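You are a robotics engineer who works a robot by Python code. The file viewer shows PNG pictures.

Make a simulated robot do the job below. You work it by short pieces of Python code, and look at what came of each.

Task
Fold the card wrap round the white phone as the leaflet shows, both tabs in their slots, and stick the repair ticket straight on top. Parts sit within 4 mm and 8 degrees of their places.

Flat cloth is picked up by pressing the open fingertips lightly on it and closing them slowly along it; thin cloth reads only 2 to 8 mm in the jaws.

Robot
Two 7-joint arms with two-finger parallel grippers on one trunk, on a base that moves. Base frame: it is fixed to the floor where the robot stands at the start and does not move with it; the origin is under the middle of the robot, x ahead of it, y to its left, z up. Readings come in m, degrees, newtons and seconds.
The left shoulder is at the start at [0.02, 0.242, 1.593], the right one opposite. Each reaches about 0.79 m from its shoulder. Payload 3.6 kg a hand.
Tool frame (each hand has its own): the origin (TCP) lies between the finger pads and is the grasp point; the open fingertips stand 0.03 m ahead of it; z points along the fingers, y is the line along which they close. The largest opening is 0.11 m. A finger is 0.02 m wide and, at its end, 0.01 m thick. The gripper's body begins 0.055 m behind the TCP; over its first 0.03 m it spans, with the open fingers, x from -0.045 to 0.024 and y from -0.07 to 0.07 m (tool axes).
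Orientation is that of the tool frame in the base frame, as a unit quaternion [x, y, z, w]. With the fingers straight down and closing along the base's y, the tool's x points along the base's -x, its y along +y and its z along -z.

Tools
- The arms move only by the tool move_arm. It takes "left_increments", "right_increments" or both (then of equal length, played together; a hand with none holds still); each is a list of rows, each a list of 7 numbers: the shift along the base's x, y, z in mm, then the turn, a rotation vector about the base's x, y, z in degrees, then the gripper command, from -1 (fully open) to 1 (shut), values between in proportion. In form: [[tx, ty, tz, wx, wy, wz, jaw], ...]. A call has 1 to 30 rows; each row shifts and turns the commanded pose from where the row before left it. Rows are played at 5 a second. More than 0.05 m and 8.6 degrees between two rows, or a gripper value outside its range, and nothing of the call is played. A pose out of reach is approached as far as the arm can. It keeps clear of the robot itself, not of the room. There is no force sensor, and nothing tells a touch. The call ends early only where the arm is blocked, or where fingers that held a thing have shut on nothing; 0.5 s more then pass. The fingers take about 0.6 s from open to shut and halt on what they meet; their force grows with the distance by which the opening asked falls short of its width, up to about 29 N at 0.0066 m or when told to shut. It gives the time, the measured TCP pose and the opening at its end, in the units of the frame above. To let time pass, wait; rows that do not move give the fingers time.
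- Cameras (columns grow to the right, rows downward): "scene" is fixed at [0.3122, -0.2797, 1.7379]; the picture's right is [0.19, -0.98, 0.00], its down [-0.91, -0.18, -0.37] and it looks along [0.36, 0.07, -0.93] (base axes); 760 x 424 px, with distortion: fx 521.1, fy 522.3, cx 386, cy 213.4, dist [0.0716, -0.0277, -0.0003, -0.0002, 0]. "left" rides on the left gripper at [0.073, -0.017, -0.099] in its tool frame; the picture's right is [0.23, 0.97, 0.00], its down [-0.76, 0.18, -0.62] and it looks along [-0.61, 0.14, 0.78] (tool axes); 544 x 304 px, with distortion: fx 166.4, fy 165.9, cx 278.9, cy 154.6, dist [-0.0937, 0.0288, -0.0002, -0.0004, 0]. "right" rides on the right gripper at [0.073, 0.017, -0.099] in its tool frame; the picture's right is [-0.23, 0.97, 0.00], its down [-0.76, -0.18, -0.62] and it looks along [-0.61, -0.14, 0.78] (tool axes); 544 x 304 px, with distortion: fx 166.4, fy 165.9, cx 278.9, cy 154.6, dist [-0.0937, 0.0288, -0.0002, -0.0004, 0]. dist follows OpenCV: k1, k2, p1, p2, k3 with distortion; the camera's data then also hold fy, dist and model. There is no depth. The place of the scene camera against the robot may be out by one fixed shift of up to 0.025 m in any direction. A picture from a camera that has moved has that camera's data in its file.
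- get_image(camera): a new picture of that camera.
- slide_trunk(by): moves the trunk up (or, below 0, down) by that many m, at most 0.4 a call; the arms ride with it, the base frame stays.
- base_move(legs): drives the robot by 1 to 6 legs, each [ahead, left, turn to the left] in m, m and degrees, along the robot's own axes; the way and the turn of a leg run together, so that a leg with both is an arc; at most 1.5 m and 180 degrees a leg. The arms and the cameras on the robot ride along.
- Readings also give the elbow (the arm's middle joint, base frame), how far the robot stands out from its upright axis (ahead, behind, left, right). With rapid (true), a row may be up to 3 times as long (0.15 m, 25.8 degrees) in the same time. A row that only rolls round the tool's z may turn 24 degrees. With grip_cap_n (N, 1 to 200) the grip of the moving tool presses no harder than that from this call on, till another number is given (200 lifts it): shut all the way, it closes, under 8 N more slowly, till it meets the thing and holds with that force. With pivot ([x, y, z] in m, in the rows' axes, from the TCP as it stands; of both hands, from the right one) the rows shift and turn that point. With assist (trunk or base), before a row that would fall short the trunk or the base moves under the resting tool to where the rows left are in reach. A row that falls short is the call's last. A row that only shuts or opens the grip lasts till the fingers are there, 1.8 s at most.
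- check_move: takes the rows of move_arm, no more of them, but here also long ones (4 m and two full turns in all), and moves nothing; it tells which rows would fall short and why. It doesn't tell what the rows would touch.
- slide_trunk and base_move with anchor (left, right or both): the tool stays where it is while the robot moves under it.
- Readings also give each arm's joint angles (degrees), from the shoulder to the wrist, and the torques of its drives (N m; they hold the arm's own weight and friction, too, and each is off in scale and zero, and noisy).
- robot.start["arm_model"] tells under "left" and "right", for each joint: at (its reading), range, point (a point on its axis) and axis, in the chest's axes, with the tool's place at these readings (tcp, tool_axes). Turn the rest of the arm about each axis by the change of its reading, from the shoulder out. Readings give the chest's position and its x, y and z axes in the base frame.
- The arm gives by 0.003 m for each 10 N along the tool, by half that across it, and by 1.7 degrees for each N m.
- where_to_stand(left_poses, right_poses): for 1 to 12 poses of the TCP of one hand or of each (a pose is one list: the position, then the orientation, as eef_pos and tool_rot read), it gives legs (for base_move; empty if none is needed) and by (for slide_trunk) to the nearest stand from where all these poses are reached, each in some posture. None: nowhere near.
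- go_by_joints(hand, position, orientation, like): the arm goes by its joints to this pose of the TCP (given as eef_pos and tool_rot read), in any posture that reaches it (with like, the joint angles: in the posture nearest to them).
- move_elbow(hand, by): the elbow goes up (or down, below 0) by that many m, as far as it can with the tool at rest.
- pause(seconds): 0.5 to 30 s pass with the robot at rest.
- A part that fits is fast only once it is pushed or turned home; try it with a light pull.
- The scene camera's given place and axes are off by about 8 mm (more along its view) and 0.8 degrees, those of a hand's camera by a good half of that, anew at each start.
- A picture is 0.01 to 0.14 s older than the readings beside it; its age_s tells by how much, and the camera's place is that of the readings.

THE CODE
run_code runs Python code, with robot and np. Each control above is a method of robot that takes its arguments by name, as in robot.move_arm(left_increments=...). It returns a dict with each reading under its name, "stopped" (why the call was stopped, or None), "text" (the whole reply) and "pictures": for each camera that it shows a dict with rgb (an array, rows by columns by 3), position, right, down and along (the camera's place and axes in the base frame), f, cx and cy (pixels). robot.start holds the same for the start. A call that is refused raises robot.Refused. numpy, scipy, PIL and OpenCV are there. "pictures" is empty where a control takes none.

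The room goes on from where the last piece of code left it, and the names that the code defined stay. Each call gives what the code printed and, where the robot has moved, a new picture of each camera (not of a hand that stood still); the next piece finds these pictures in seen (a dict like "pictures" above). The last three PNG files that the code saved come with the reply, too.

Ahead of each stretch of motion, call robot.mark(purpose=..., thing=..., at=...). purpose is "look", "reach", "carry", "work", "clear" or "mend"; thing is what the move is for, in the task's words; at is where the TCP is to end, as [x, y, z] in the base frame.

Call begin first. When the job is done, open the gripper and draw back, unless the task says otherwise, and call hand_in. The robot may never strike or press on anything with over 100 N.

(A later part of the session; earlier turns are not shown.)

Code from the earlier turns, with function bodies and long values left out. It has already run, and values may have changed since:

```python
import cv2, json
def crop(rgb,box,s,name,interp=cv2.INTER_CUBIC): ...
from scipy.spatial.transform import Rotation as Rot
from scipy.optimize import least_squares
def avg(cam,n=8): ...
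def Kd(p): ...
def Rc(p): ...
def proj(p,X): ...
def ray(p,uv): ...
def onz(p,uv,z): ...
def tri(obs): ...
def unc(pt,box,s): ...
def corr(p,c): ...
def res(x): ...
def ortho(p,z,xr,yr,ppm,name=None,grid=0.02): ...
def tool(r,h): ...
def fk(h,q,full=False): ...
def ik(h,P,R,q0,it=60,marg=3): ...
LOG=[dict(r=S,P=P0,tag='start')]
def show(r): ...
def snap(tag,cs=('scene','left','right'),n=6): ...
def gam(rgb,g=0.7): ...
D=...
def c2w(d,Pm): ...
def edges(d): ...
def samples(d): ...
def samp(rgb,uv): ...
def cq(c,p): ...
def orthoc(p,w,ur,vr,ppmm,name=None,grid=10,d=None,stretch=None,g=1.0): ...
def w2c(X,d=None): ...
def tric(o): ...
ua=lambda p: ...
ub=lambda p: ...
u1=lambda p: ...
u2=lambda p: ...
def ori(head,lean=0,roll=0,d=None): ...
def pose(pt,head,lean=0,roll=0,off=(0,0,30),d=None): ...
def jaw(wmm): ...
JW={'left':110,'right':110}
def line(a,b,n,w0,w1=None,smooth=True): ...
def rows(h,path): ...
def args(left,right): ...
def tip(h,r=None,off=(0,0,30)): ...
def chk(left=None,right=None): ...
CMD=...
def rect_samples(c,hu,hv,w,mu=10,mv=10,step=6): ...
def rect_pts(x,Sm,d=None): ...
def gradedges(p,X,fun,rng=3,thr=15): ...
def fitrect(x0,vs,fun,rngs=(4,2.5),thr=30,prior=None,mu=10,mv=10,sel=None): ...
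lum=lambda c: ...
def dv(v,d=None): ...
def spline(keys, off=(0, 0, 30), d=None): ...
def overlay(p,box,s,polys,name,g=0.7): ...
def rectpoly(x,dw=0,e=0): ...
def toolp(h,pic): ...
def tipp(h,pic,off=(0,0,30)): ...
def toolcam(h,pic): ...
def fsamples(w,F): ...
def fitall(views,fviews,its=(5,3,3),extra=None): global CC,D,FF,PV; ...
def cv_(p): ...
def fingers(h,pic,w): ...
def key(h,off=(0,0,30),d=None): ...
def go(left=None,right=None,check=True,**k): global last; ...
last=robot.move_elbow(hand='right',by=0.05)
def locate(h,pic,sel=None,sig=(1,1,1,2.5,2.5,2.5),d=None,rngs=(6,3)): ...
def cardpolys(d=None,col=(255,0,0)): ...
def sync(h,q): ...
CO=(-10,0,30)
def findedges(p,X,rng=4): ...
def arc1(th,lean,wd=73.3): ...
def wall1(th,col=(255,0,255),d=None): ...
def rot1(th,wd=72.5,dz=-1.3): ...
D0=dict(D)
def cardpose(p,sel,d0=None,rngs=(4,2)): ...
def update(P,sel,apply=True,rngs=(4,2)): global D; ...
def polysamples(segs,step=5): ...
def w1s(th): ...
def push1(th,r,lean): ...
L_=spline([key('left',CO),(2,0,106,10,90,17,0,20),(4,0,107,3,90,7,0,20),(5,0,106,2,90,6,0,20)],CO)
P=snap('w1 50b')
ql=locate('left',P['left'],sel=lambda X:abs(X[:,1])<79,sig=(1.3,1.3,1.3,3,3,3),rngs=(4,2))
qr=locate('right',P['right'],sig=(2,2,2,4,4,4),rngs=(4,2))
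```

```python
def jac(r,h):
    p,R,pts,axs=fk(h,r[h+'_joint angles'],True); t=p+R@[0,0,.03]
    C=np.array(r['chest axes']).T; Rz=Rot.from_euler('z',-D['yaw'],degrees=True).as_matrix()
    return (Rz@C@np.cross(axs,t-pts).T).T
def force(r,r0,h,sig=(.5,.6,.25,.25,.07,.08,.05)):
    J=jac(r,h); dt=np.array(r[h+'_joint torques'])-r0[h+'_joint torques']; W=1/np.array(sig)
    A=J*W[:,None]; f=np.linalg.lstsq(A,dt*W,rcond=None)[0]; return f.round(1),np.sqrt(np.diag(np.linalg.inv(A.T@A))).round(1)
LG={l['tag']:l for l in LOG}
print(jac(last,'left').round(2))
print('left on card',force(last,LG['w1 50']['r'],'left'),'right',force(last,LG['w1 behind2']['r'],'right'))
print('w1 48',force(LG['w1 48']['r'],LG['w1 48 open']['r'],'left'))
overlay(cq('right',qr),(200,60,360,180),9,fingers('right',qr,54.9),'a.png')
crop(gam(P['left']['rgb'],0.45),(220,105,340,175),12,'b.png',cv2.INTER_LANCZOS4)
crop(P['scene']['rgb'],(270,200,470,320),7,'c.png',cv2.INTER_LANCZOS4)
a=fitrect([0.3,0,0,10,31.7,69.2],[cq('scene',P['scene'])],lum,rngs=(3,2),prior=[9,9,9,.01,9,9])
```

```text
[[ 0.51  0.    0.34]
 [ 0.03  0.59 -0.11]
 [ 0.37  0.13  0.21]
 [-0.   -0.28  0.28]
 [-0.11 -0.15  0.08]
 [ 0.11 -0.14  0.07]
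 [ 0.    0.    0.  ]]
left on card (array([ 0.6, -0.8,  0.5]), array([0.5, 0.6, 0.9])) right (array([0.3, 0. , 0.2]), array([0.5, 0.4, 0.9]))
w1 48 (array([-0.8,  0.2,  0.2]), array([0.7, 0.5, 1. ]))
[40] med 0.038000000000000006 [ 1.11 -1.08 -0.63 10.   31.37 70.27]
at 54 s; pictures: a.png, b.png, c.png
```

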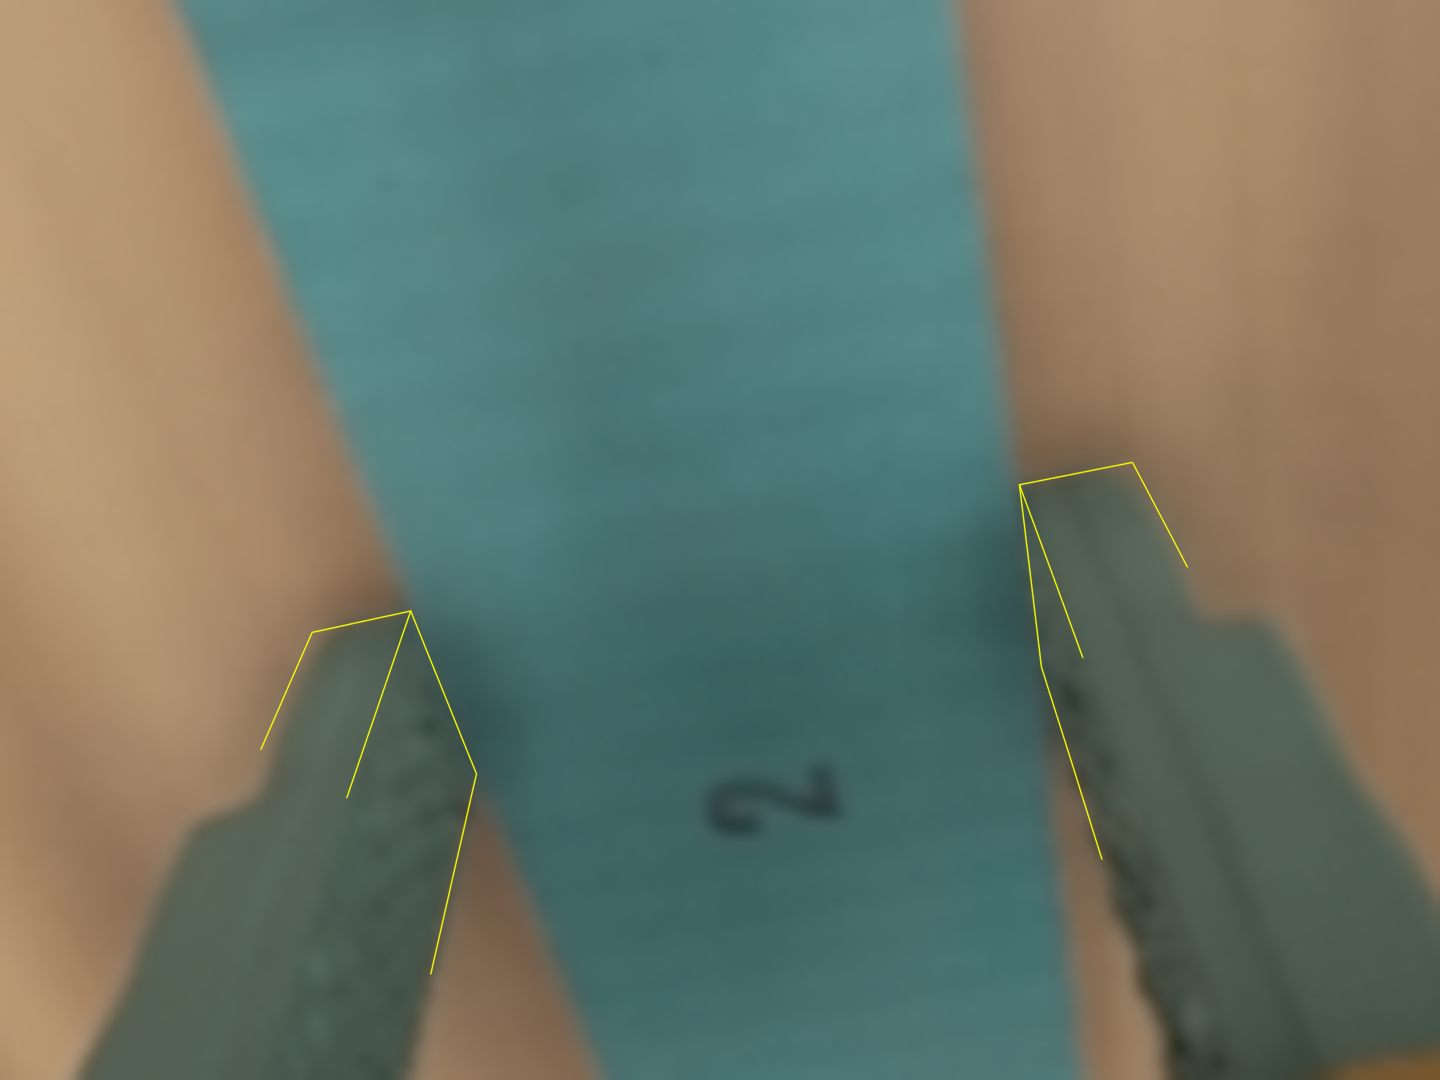

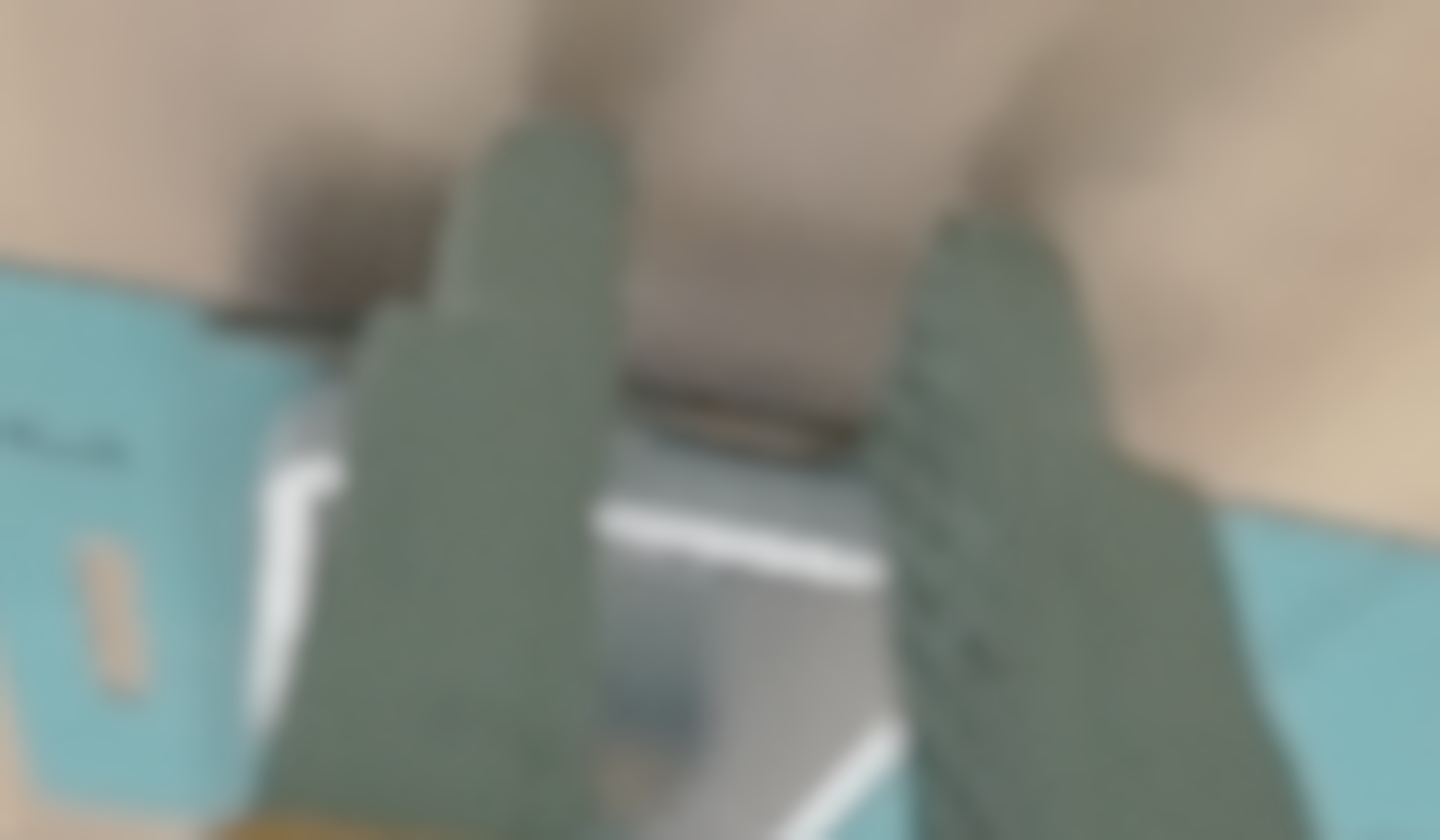

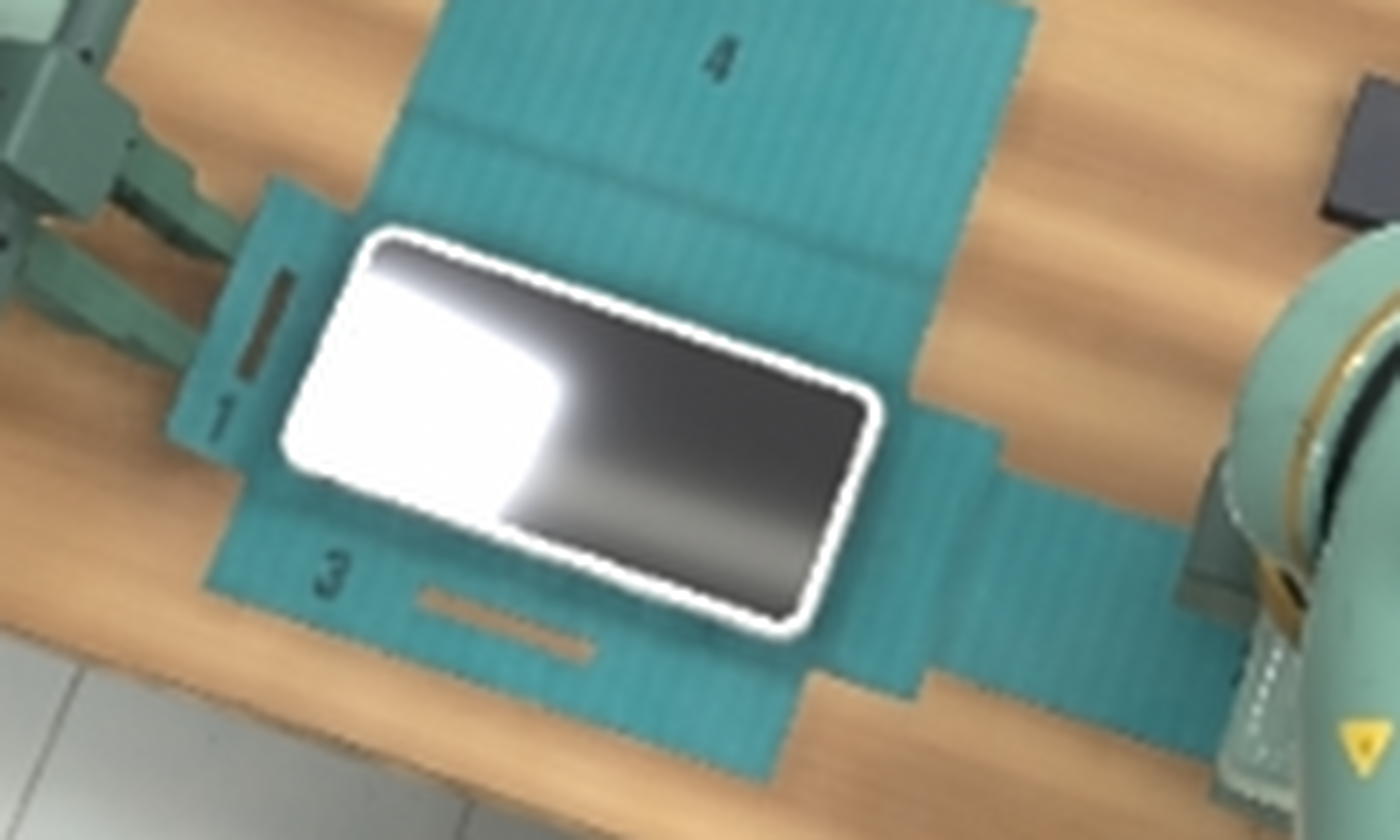

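```python
sync('left',ql)
go(spline([key('left',CO),(1,0.8,97,11.5,90,27,0,20),(4,0.5,90.5,16.3,90,27,0,20),(7,0.3,81,19.2,90,27,0,20)],CO),[CMD['right']+(0,)])
P=snap('w1 85')
update(P,lambda X:(X[:,1]<79)&(X[:,1]>-79))
ql=locate('left',P['left'],sel=lambda X:abs(X[:,1])<79,sig=(1.3,1.3,1.3,3,3,3),rngs=(4,2)); print(tipp('left',ql,CO),tipp('left',P['left'],CO))
print(force(last,LG['w1 50']['r'],'left'))
overlay(cq('left',ql),(170,70,420,200),6,cardpolys()+wall1(85)+fingers('left',ql,20),'a.png')
```

```text
t 55.7 []
  left tip [-0.4 90.2 15.9] err [-1.   0.4  1.2] [-0.2 -0.5  0.3] w 0.0202 
     q [22.1, 31.5, -47.8, 92.7, 79.0, -78.3, -32.3] tau [9.99, 1.63, 3.99, 5.42, 0.45, 0.59, 0.0]
  right tip [   0.4 -204.1   -0.4] err [ 0.3  0.3 -0.4] [-0.1  0.1  0.1] w 0.0549 
     q [8.3, 4.2, -15.4, 92.9, 144.6, 119.8, 65.0] tau [8.23, -0.6, 0.55, 5.53, 0.03, 0.13, -0.02]
card: n 94 res 0.05 moved [  0.4 -13.3   0. ] yaw 0.0
left n 75 e [ 0.7 -1.3  1.8 -0.3 -0.2  1.5] rms 0.41 tip [ 0.3 88.2 13.9]
[ 0.2706 79.2653 18.452 ] [-0.425  80.2193 20.4841]
(array([ 0.7, -1.7, -0.4]), array([0.5, 0.6, 0.9]))
at 56 s; pictures: scene, left, a.png
```

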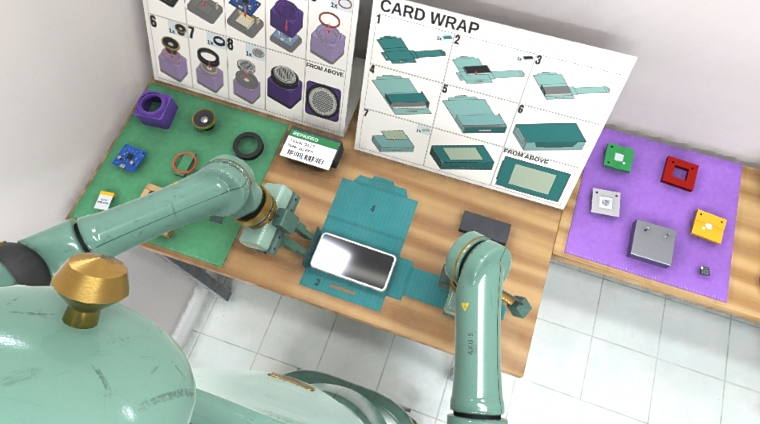

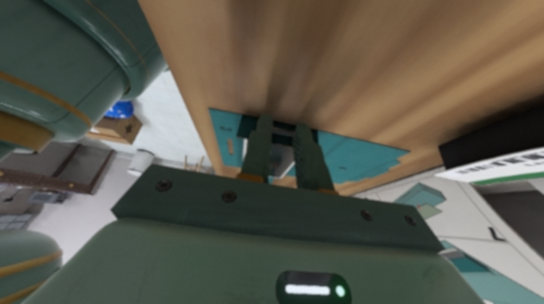

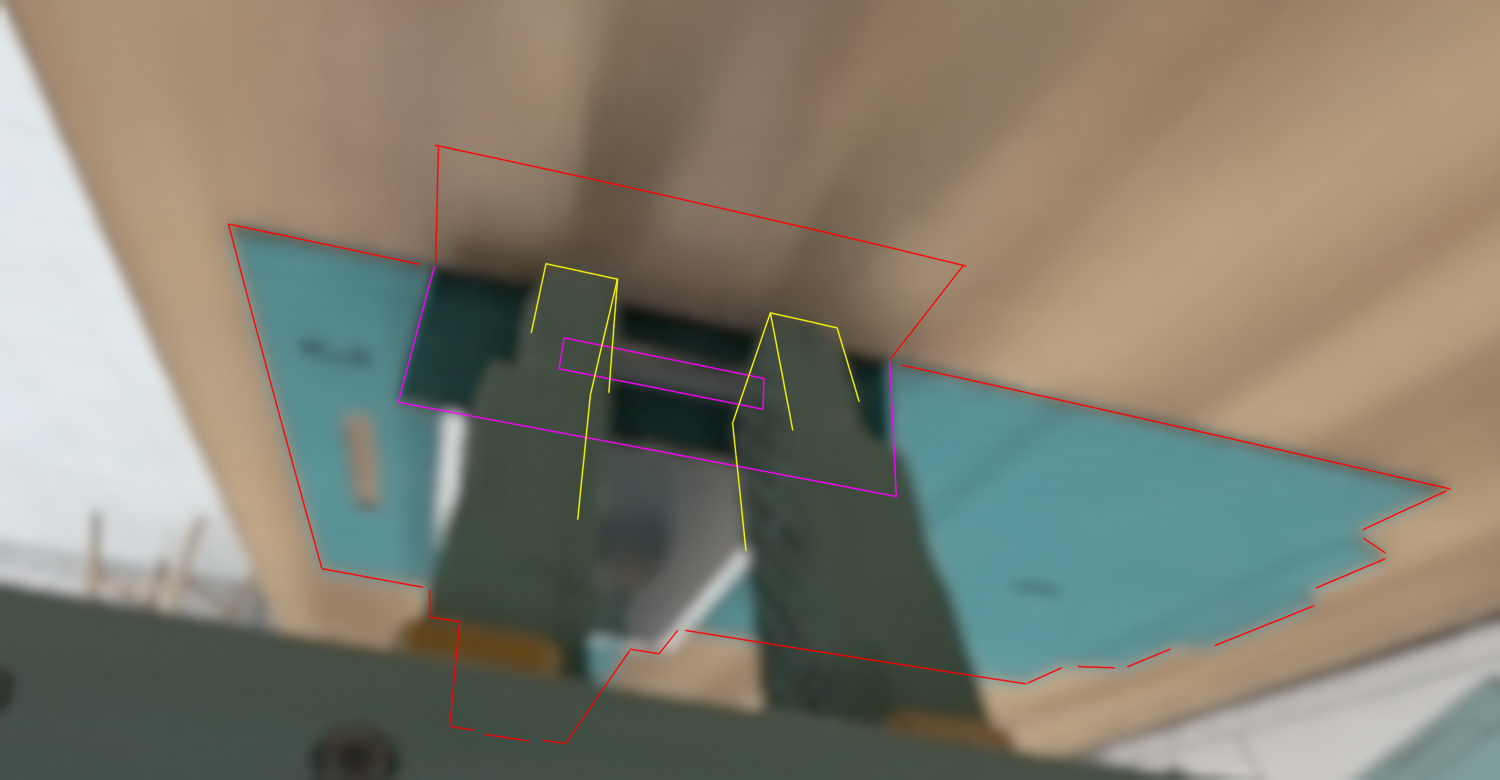

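```python
go(spline([key('left',CO),(2,0.3,75,18.6,90,27,0,20),(4,0.3,69,16,90,27,0,20)],CO),[CMD['right']+(0,)])
P=snap('w1 120',('left','scene'))
ql=locate('left',P['left'],sel=lambda X:abs(X[:,1])<79,sig=(1.3,1.3,1.3,3,3,3),rngs=(4,2)); print(tipp('left',ql,CO),tipp('left',P['left'],CO))
print(force(last,LG['w1 50']['r'],'left'))
overlay(cq('left',ql),(200,70,370,190),8,wall1(118)+fingers('left',ql,20),'a.png',0.55)
robot.mark(purpose='clear',thing='card wrap flap 1',at=pose((0,110,22),90,27,off=CO)[0].tolist())
go(spline([key('left',CO),(2,0.3,80,19,90,27,0,20),(5,0.3,108,22,90,27,0,60)],CO),[CMD['right']+(0,)])
P=snap('w1 free')
update(P,lambda X:(X[:,1]<79)&(X[:,1]>-79))
ql=locate('left',P['left'],sel=lambda X:abs(X[:,1])<79,sig=(1.3,1.3,1.3,3,3,3),rngs=(4,2)); print(tipp('left',ql,CO),tipp('left',P['left'],CO))
overlay(cq('left',ql),(200,90,370,200),8,wall1(85),'b.png',0.55)
overlay(cq('scene',P['scene']),(285,210,405,310),10,wall1(85),'c.png',1)
```

```text
t 56.8 []
  left tip [-1.2 79.  13. ] err [-1.8  1.1  1.5] [-0.2 -0.5 -0. ] w 0.0206 
     q [22.4, 30.0, -48.5, 91.9, 77.8, -78.2, -31.6] tau [9.16, 1.0, 3.42, 5.48, 0.24, 0.67, 0.07]
  right tip [   0.3 -203.9   -0.4] err [ 0.3  0.3 -0.4] [-0.1  0.1 -0. ] w 0.0549 
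     q [8.3, 4.1, -15.4, 92.9, 144.6, 119.8, 65.0] tau [8.62, -0.82, 0.59, 5.18, 0.04, 0.14, -0.03]
left n 77 e [ 0.6 -0.3  1.5  0.2 -0.8  0.4] rms 0.39 tip [ 0.2 77.3 11.5]
[ 0.2069 68.347  16.0628] [-0.6602 69.4669 17.0596]
(array([ 1.7, -3.2, -3.2]), array([0.5, 0.6, 0.9]))
t 58.2 []
  left tip [ -1.  115.9  18.3] err [-1.4 -0.9  0.8] [-0.2 -0.4 -0. ] w 0.0601 
     q [20.7, 34.6, -45.4, 93.6, 81.7, -78.6, -35.0] tau [9.45, 3.03, 4.02, 4.95, 0.34, 0.33, 0.01]
  right tip [   0.3 -203.9   -0.4] err [ 0.3  0.3 -0.4] [-0.1  0.1 -0. ] w 0.0549 
     q [8.3, 4.1, -15.4, 92.9, 144.6, 119.7, 65.0] tau [8.23, -0.18, 0.39, 5.77, -0.13, 0.17, -0.01]
card: n 94 res 0.05 moved [  0.5 -13.3   0. ] yaw -0.05
left n 39 e [ 1.4 -0.4  1.4  0.1  0.3 -0.1] rms 0.54 tip [ -0.5 114.2  17.6]
[ -0.5114 105.2546  22.1728] [ -2.0104 106.0646  23.1966]
at 58 s; pictures: scene, left, a.png, b.png, c.png
```

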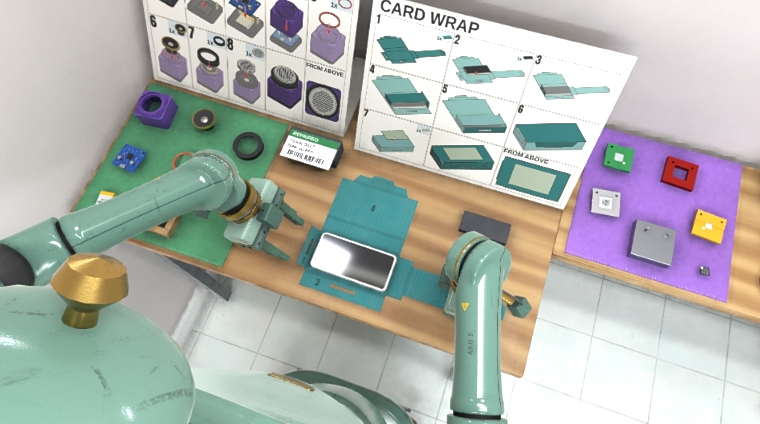

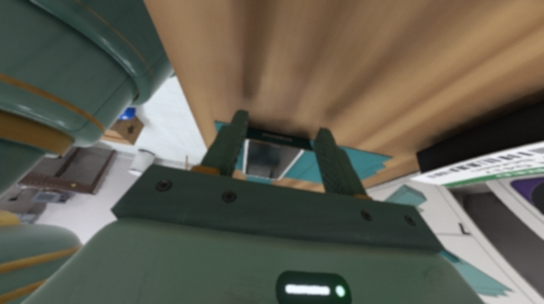

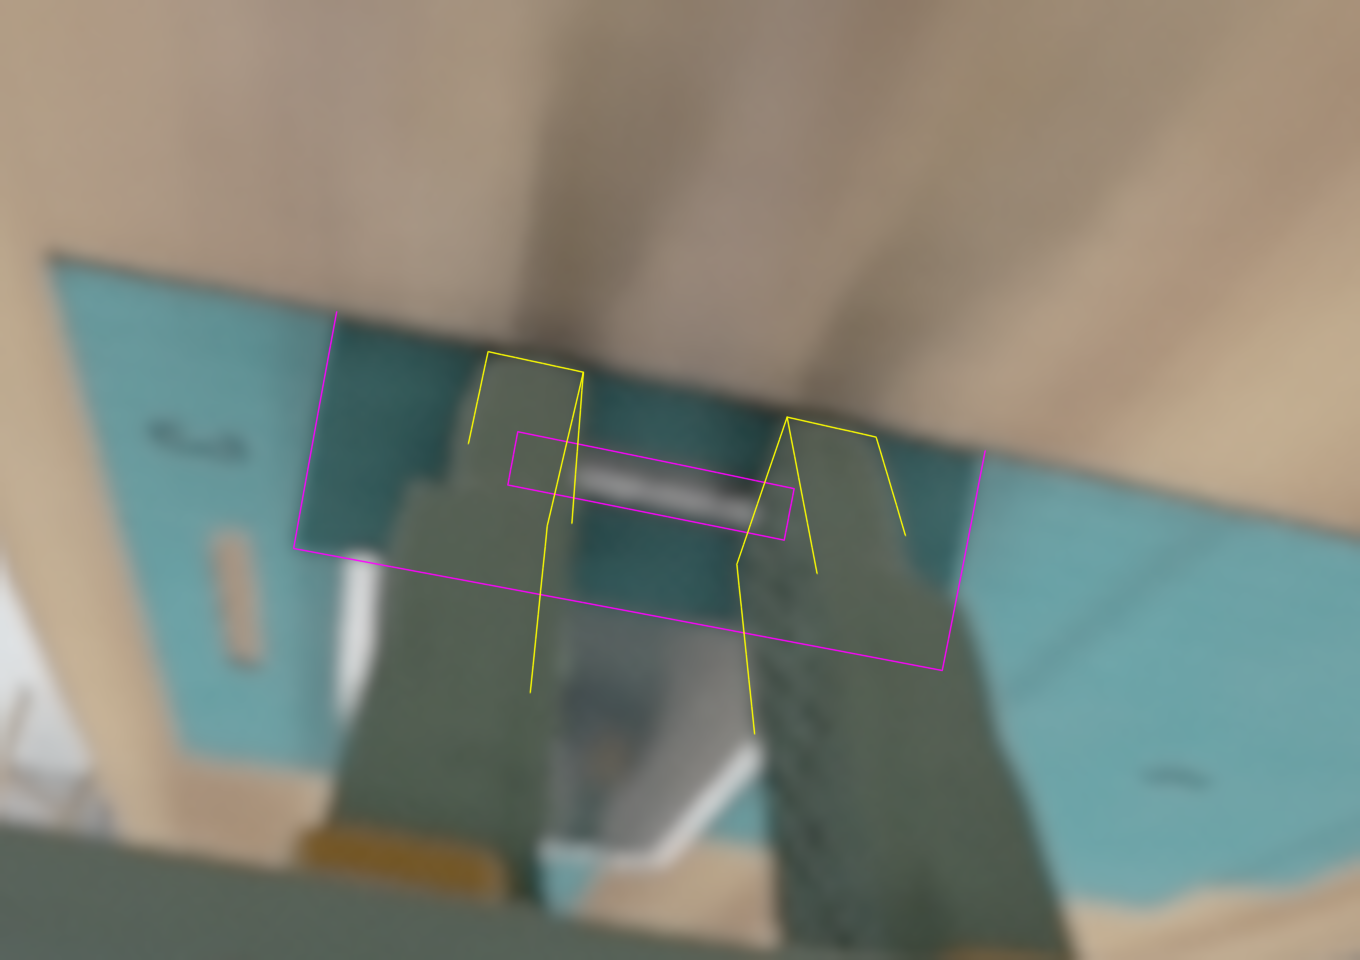

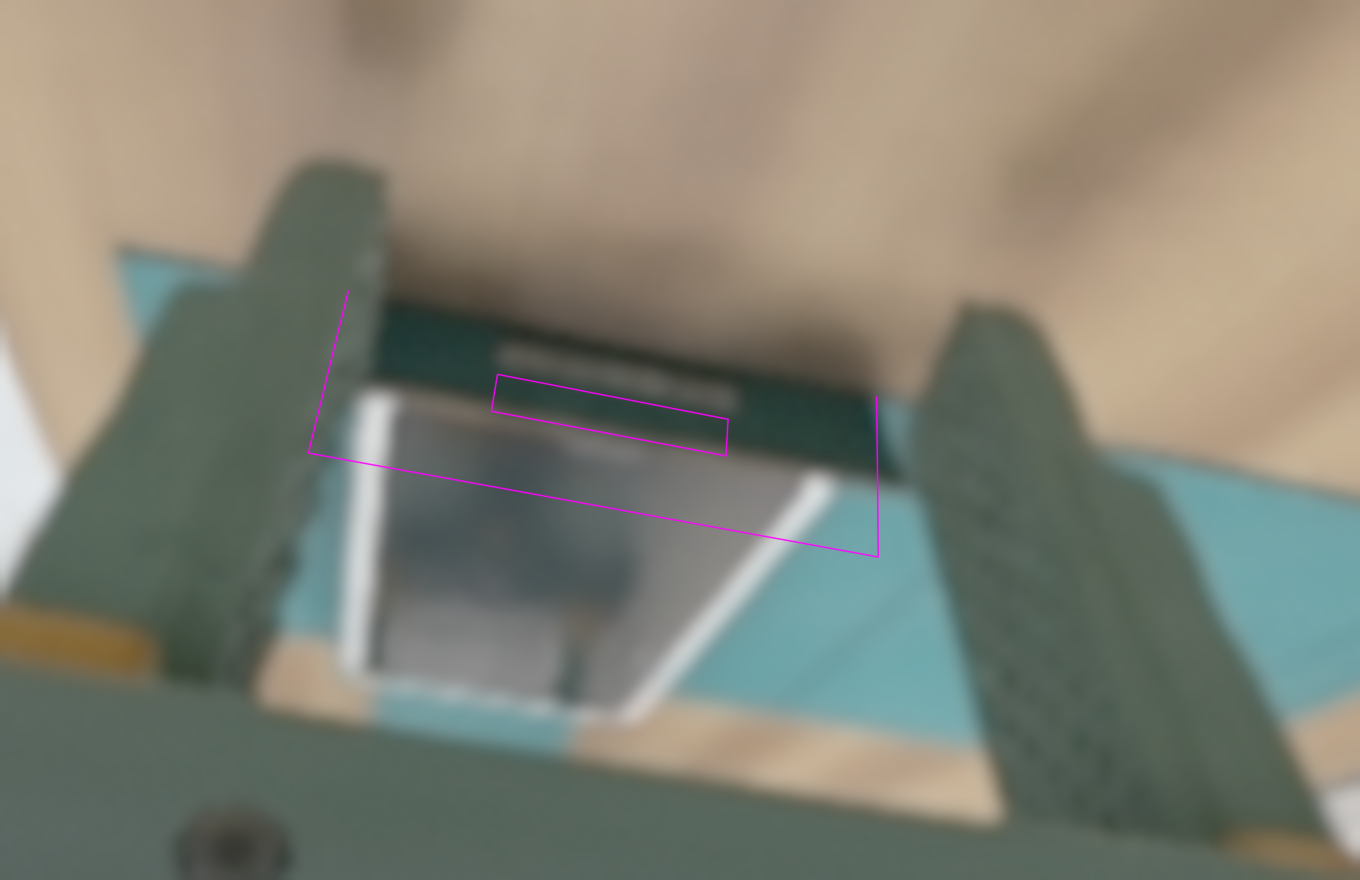

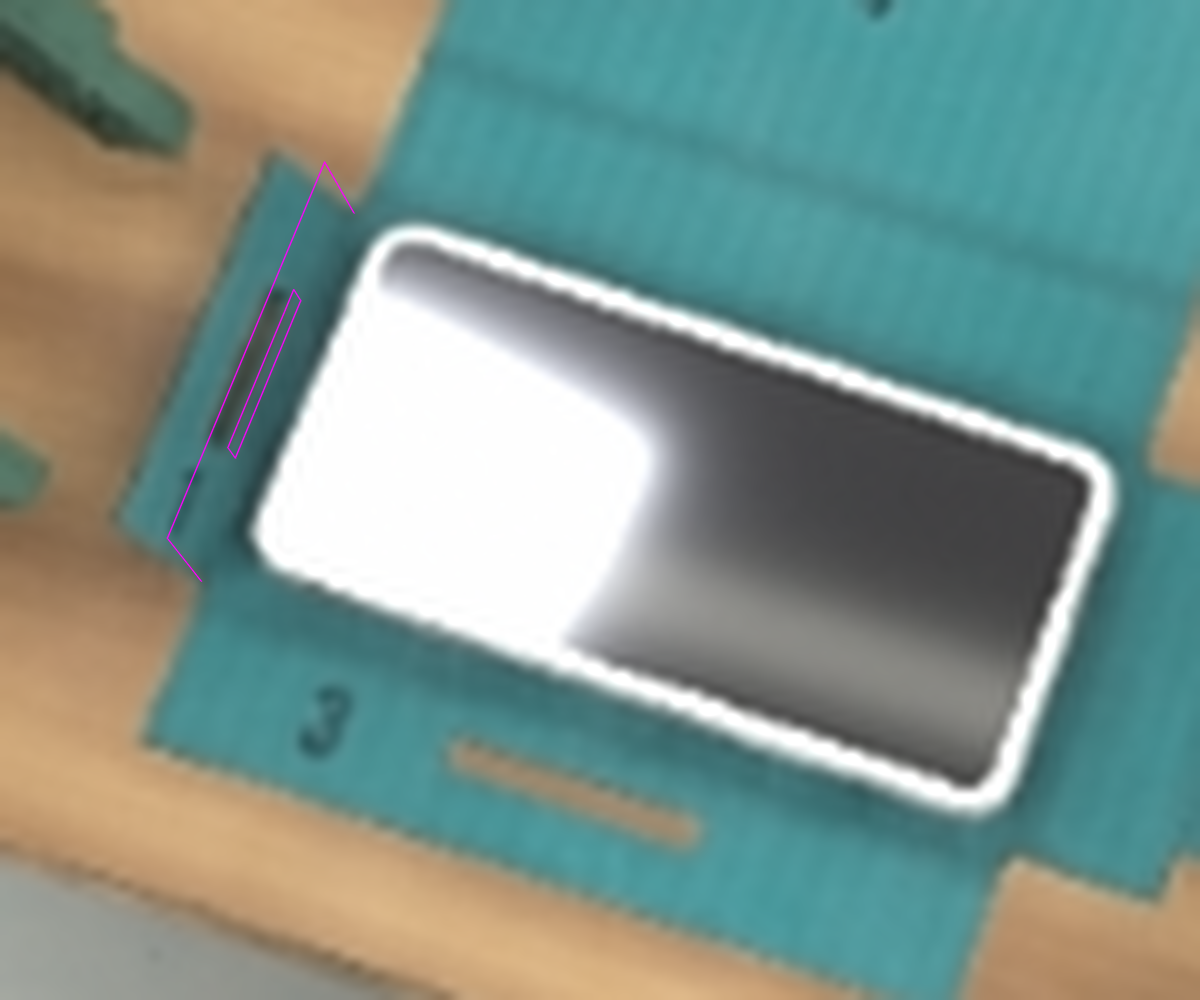

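```python
LG={l['tag']:l for l in LOG}
overlay(cq('scene',LG['w1 120']['P']['scene']),(290,215,350,280),18,wall1(100)[:1]+wall1(112,(255,255,0))[:1]+wall1(124,(0,0,255))[:1],'a.png',1)
overlay(cq('left',ql),(230,115,330,170),14,wall1(55),'b.png',0.5)
# slot positions in the flat card
q=locate('left',LG['w1 straddle2']['P']['left'],d=D0,sig=(1.3,1.3,1.3,3,3,3),rngs=(4,2))
_,raw=orthoc(cq('left',q),0,(-10,10),(80,110),2,d=D0); f=(raw[...,0]-.35*(raw[...,1]+raw[...,2])).mean(0); print(list(zip(np.arange(110,80,-.5).tolist(),f.round().astype(int).tolist())))
_,raw=orthoc(cq('left',q),0,(-22,22),(89,92),1,d=D0); f=(raw[...,0]-.35*(raw[...,1]+raw[...,2])).mean(1); print(list(zip(np.arange(22,-22,-1).tolist(),f.round().astype(int).tolist())))
qr=locate('right',P['right'],sig=(2,2,2,4,4,4),rngs=(4,2))
orthoc(cq('right',qr),0,(-35,35),(-295,-245),14,'c.png',grid=5,stretch=(20,150));
```

```text
left n 35 e [ 1.2  0.4  1.5  0.  -0.3  0.4] rms 0.4 tip [ -0.1 107.7  -1.7]
[(110.0, 55), (109.5, 54), (109.0, 54), (108.5, 53), (108.0, 52), (107.5, 51), (107.0, 49), (106.5, 47), (106.0, 42), (105.5, 35), (105.0, 26), (104.5, 16), (104.0, 6), (103.5, -1), (103.0, -7), (102.5, -11), (102.0, -13), (101.5, -15), (101.0, -15), (100.5, -16), (100.0, -16), (99.5, -16), (99.0, -16), (98.5, -16), (98.0, -16), (97.5, -16), (97.0, -16), (96.5, -16), (96.0, -15), (95.5, -15), (95.0, -13), (94.5, -10), (94.0, -5), (93.5, 1), (93.0, 10), (92.5, 19), (92.0, 27), (91.5, 34), (91.0, 39), (90.5, 43), (90.0, 44), (89.5, 43), (89.0, 41), (88.5, 36), (88.0, 28), (87.5, 20), (87.0, 12), (86.5, 4), (86.0, -3), (85.5, -7), (85.0, -11), (84.5, -13), (84.0, -15), (83.5, -15), (83.0, -16), (82.5, -16), (82.0, -16), (81.5, -15), (81.0, -15), (80.5, -15)]
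[(22, -16), (21, -16), (20, -15), (19, -14), (18, -12), (17, -5), (16, 9), (15, 25), (14, 35), (13, 38), (12, 38), (11, 38), (10, 37), (9, 36), (8, 36), (7, 37), (6, 37), (5, 37), (4, 36), (3, 36), (2, 35), (1, 35), (0, 35), (-1, 36), (-2, 37), (-3, 37), (-4, 37), (-5, 38), (-6, 39), (-7, 39), (-8, 39), (-9, 40), (-10, 41), (-11, 40), (-12, 40), (-13, 41), (-14, 38), (-15, 29), (-16, 11), (-17, -6), (-18, -15), (-19, -17), (-20, -15), (-21, -13)]
right n 50 e [-1.3  1.1  0.3  1.9 -1.3  2.9] rms 0.57 tip [  -0.1 -203.9    0.3]
at 58 s; pictures: a.png, b.png, c.png
```

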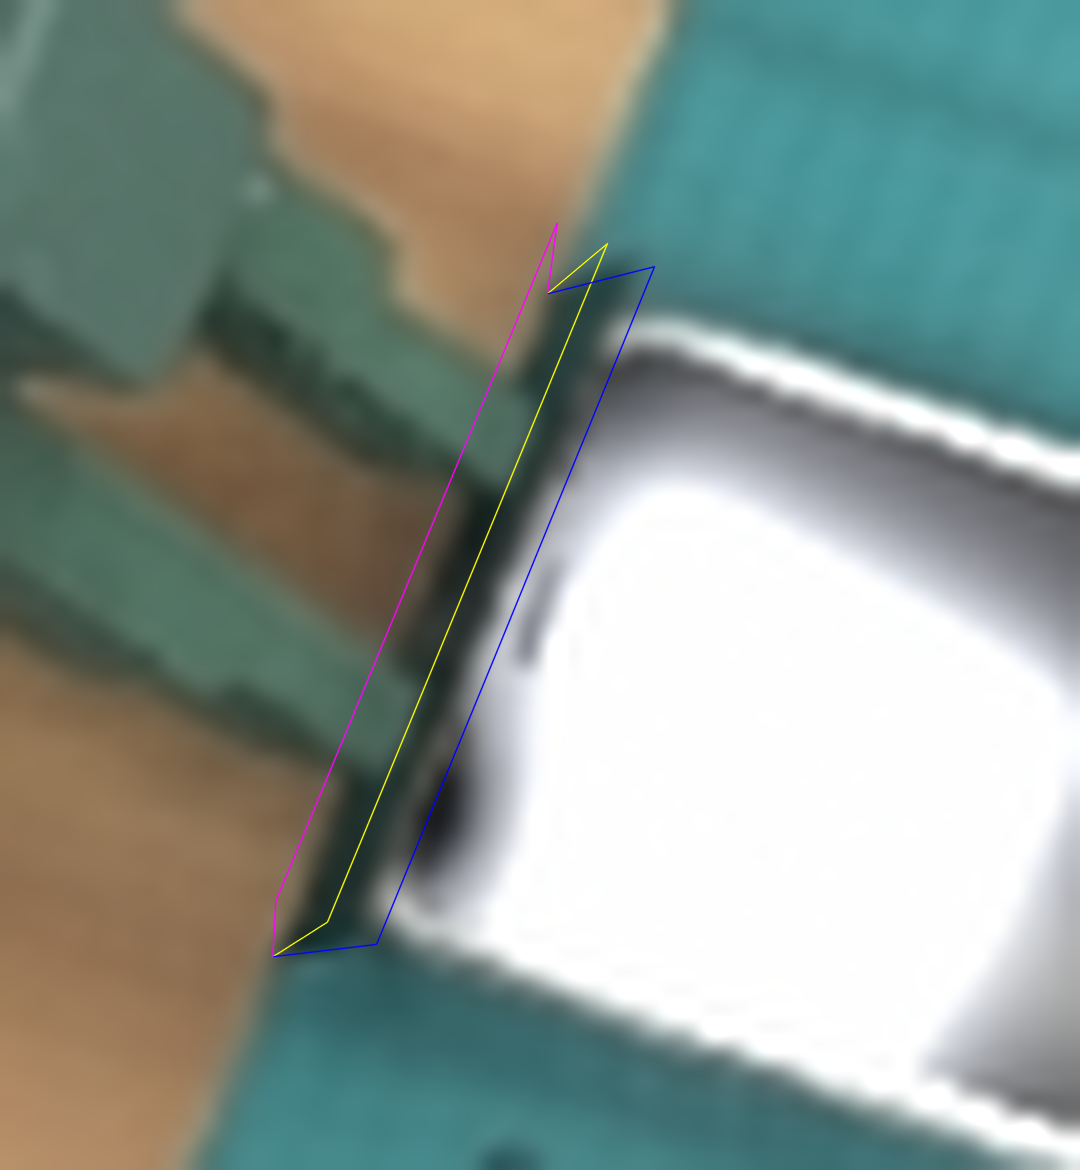

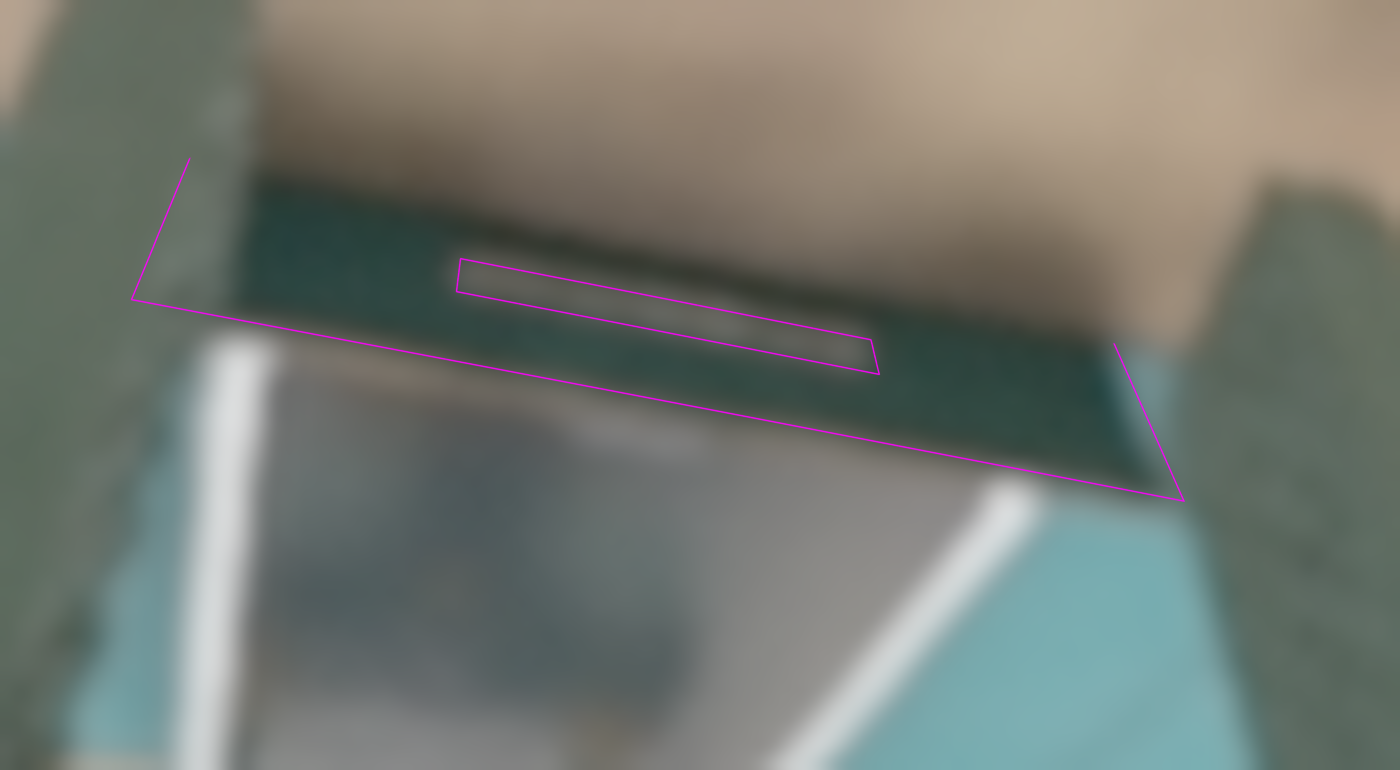

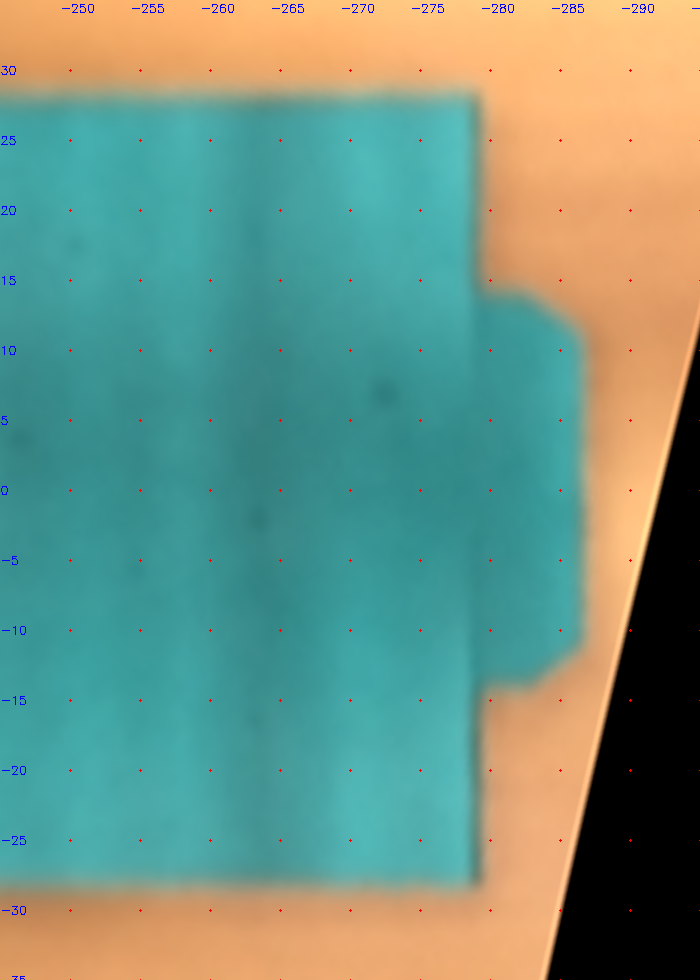

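```python
sync('left',ql)
k0=key('right'); print(np.round(k0,1))
def lift2(t1,sg,wd=0,up=0.7):
    a=np.radians(t1); s=np.radians(sg); L=-107.7-k0[2]
    return pose((k0[1],-78.2-29.5*np.cos(a)-L*np.cos(s),k0[3]+0.7+up+29.5*np.sin(a)+L*np.sin(s)),-90,-sg,off=(0,0,29.3))+(wd,)
chk(right=[lift2(t*1.3,t) for t in np.arange(5,91,5)])
```

```text
[   0.     0.  -204.1    0.   -90.1    0.     0.     0. ]
right hand would fall short: row 11, 12, 13, 14, 15, 16, 17 (row 11: joint 5, 6 at its end (1 is at the shoulder); short by 0.006 m and 3.0 degrees; no clear posture reaches the last pose from here; it does with the base 0.0 m ahead and 0.2 to the left and the trunk moved by -0.3; with assist the robot looks for a place from which the rows are in reach)
at 58 s; pictures: scene
```

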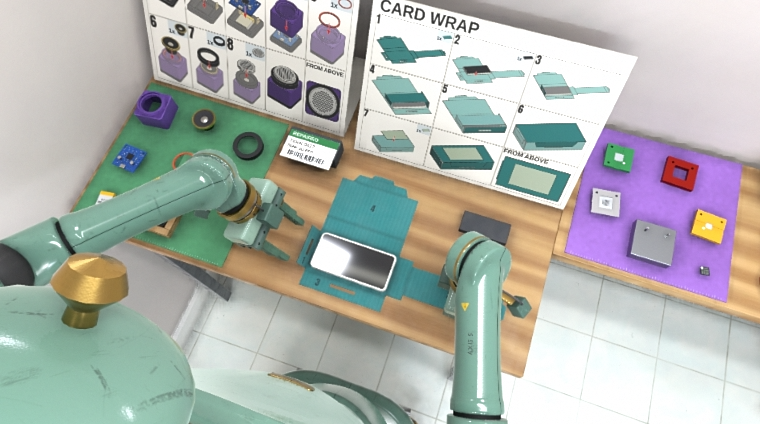

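```python
robot.mark(purpose='work',thing='card wrap flap 2',at=lift2(74,48)[0].tolist())
L_=spline([key('left',CO),(3,0,92,19,90,35,0,63.5),(6,0,82.5,18,90,38,0,63.5)],CO)
R_=[lift2(a,b) for a,b in[(1.5,2),(5,6),(11,11.5),(18,17),(26,22.5),(35,28),(44,33),(54,38),(63,42.5),(70,46),(74,48)]]
go(L_,R_)
P=snap('s2 48')
update(P,lambda X:(abs(X[:,1])<79))
ql=locate('left',P['left'],sel=lambda X:abs(X[:,1])<79,sig=(1.3,1.3,1.3,3,3,3),rngs=(4,2)); print(tipp('left',ql,CO),tipp('left',P['left'],CO))
def chain2(t1,b,ph=0,g=0):
    p=np.array([-78.2,-.7]); out=[p]; a=0
    for t,L in zip((t1,b,ph,g),(29.5,156.5,15.2,7.4)):
        a+=np.radians(t); p=p+L*np.array([-np.cos(a),np.sin(a)]); out.append(p)
    return np.array(out)
def strap2(t1,b,ph=0,g=0,col=(255,128,0),d=None):
    c=chain2(t1,b,ph,g); return [(c2w(d or D,[[-w,*c[i]],[-w,*c[i+1]],[w,*c[i+1]],[w,*c[i]]]),col) for i,w in enumerate((37.8,27.6,27.6,13.5))]
overlay(cq('left',ql),(190,90,420,200),6.5,cardpolys()+wall1(75)+strap2(74,-26)+fingers('left',ql,63.5),'a.png',0.55)
```

```text
t 61.0 []
  left tip [-0.9 93.1 13.5] err [-1.1  2.6  1.7] [ 0.1 -0.5  0.3] w 0.0631 
     q [18.1, 32.1, -42.0, 87.6, 89.7, -71.6, -48.9] tau [9.12, 3.35, 3.76, 5.44, 0.47, 0.46, 0.05]
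  right tip [  -2.3 -150.5  102.8] err [-2.3  0.9  1.8] [0.  0.2 0.1] w 0.0549 
     q [62.3, 1.9, -102.5, 74.4, 160.0, 164.3, 95.2] tau [14.25, -2.51, 4.92, 1.64, -0.12, 0.23, -0.13]
card: n 57 res 0.06 moved [-0.8 -8.2  0. ] yaw -0.39
left n 49 e [ 1.5  0.   2.4 -1.6  0.2 -7.9] rms 0.66 tip [ 1.8 86.  10.6]
[ 1.7868 78.0752 16.7288] [-0.1292 80.004  17.773 ]
at 61 s; pictures: scene, right, left, a.png
```

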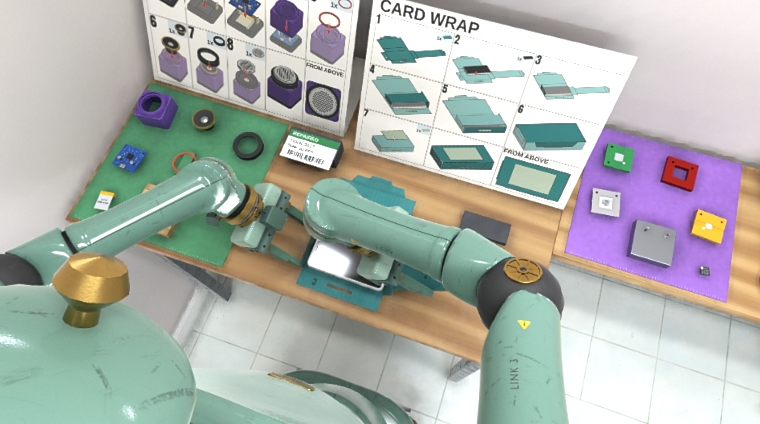

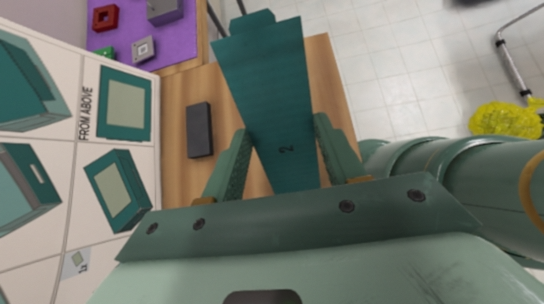

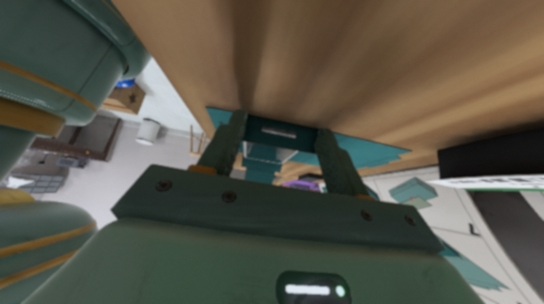

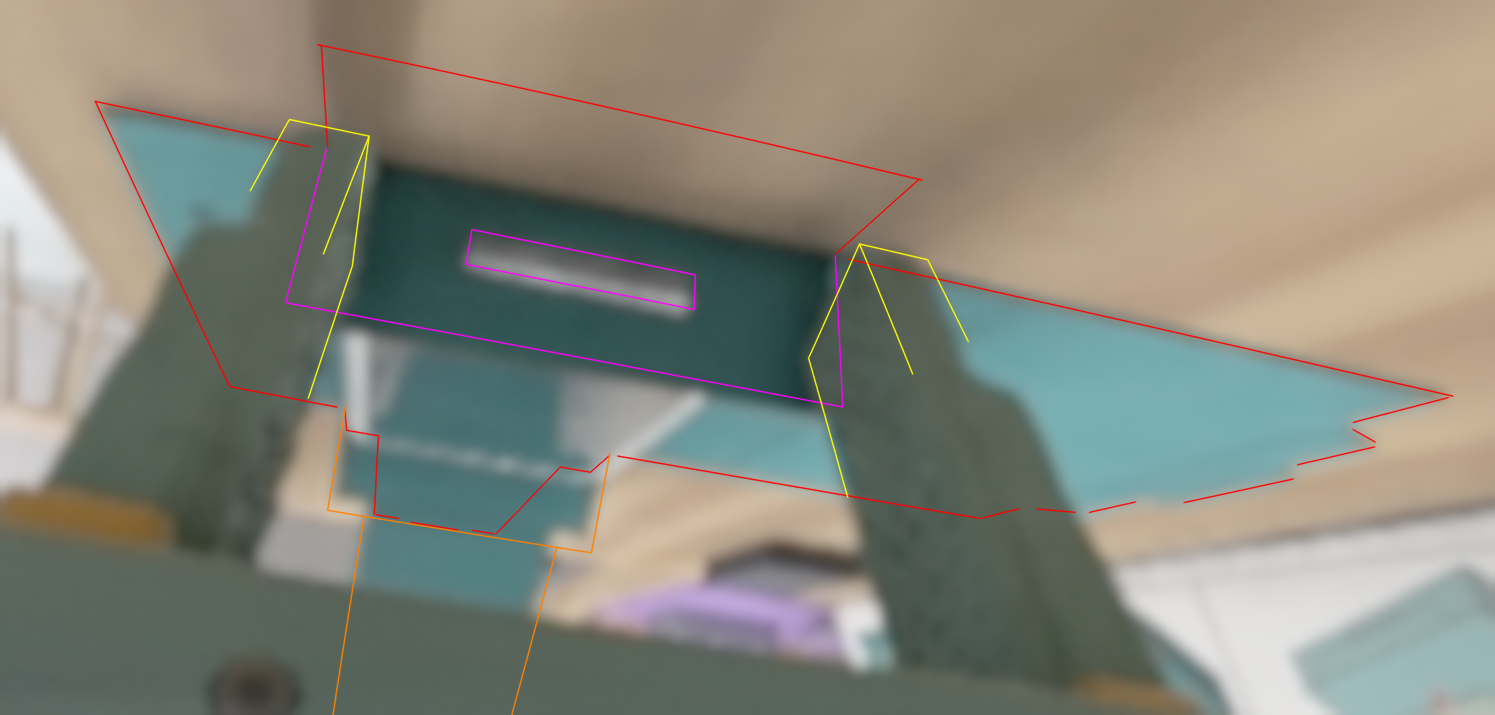

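```python
crop(gam(P['right']['rgb'],.6),(195,0,355,200),6,'a.png',cv2.INTER_LANCZOS4)
def stripmodel(y,hw=27.6):
    # y: u0, v,w of lip crease, strap angle, lip, tab
    u0,v,w,sg,ph,g=y[:6]; e=lambda a:np.array([0,-np.cos(np.radians(a)),np.sin(np.radians(a))]); H=np.array([u0,v,w]); U=np.array([1.,0,0])
    K=H+15.2*e(sg+ph); T=K+7.4*e(sg+ph+g); S=[]
    for s in(1,-1):
        S+=[(H+s*hw*U,H+s*hw*U-130*e(sg),s*U,20),(H+s*hw*U,K+s*hw*U,s*U,4),(K+s*15*U,K+s*hw*U,e(sg+ph),4)]
    S.append((T-10*U,T+10*U,e(sg+ph+g),6))
    return polysamples(S)
tealf=lambda c:c[...,0]*1.0
def fitgen(model,y0,sig,vs,fun=tealf,rngs=(8,5,3,2),thr=10):
    y0=np.array(y0,float); y=y0.copy()
    for rng in rngs:
        M=[gradedges(p,c2w(D,model(y)),fun,rng,thr) for p in vs]
        def rs(z):
            X=c2w(D,model(z))[:,0]; r=np.concatenate([((proj(p,X[m[:,0].astype(int)])-m[:,1:3])*m[:,3:5]).sum(1)/.3 for p,m in zip(vs,M) if len(m)])
            return np.r_[np.sign(r)*np.sqrt(9*np.log1p(r*r/9)),(z-y0)/sig]
        s=least_squares(rs,y); y=s.x
    print([len(m) for m in M],y.round(1),'med',np.median(abs(s.fun)).round(2)); return y
pr_=cq('right',P['right'])
def onu(p,uv,u):
    o=w2c(p['position']); d=w2c(p['position']+ray(p,uv)[0])-o; return o+d*(u-o[0])/d[0]
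print(onu(pr_,(211,42),26),onu(pr_,(301,16),-29),tipp('right',P['right']))
c=chain2(55,0); y=fitgen(stripmodel,[-1,-190,155,58,0,0],[9,30,30,30,2,2],[pr_],rngs=(14,9,5,3,2))
print('root',y[1]+156.5*np.cos(np.radians(y[3])),y[2]-156.5*np.sin(np.radians(y[3])))
overlay(pr_,(195,0,355,200),6,[(c2w(D,stripmodel(y)[:,0]),(255,0,0))]+fingers('right',P['right'],54.9),'b.png')
```

```text
[  26.     -198.1193  163.8313] [ -29.     -209.1477  154.8172] [  -0.004  -156.2748  102.8542]
[58] [  -0.  -190.4  151.    52.9   -0.6   -0.3] med 0.54
root -96.01710835781992 26.15170063351941
at 61 s; pictures: a.png, b.png
```

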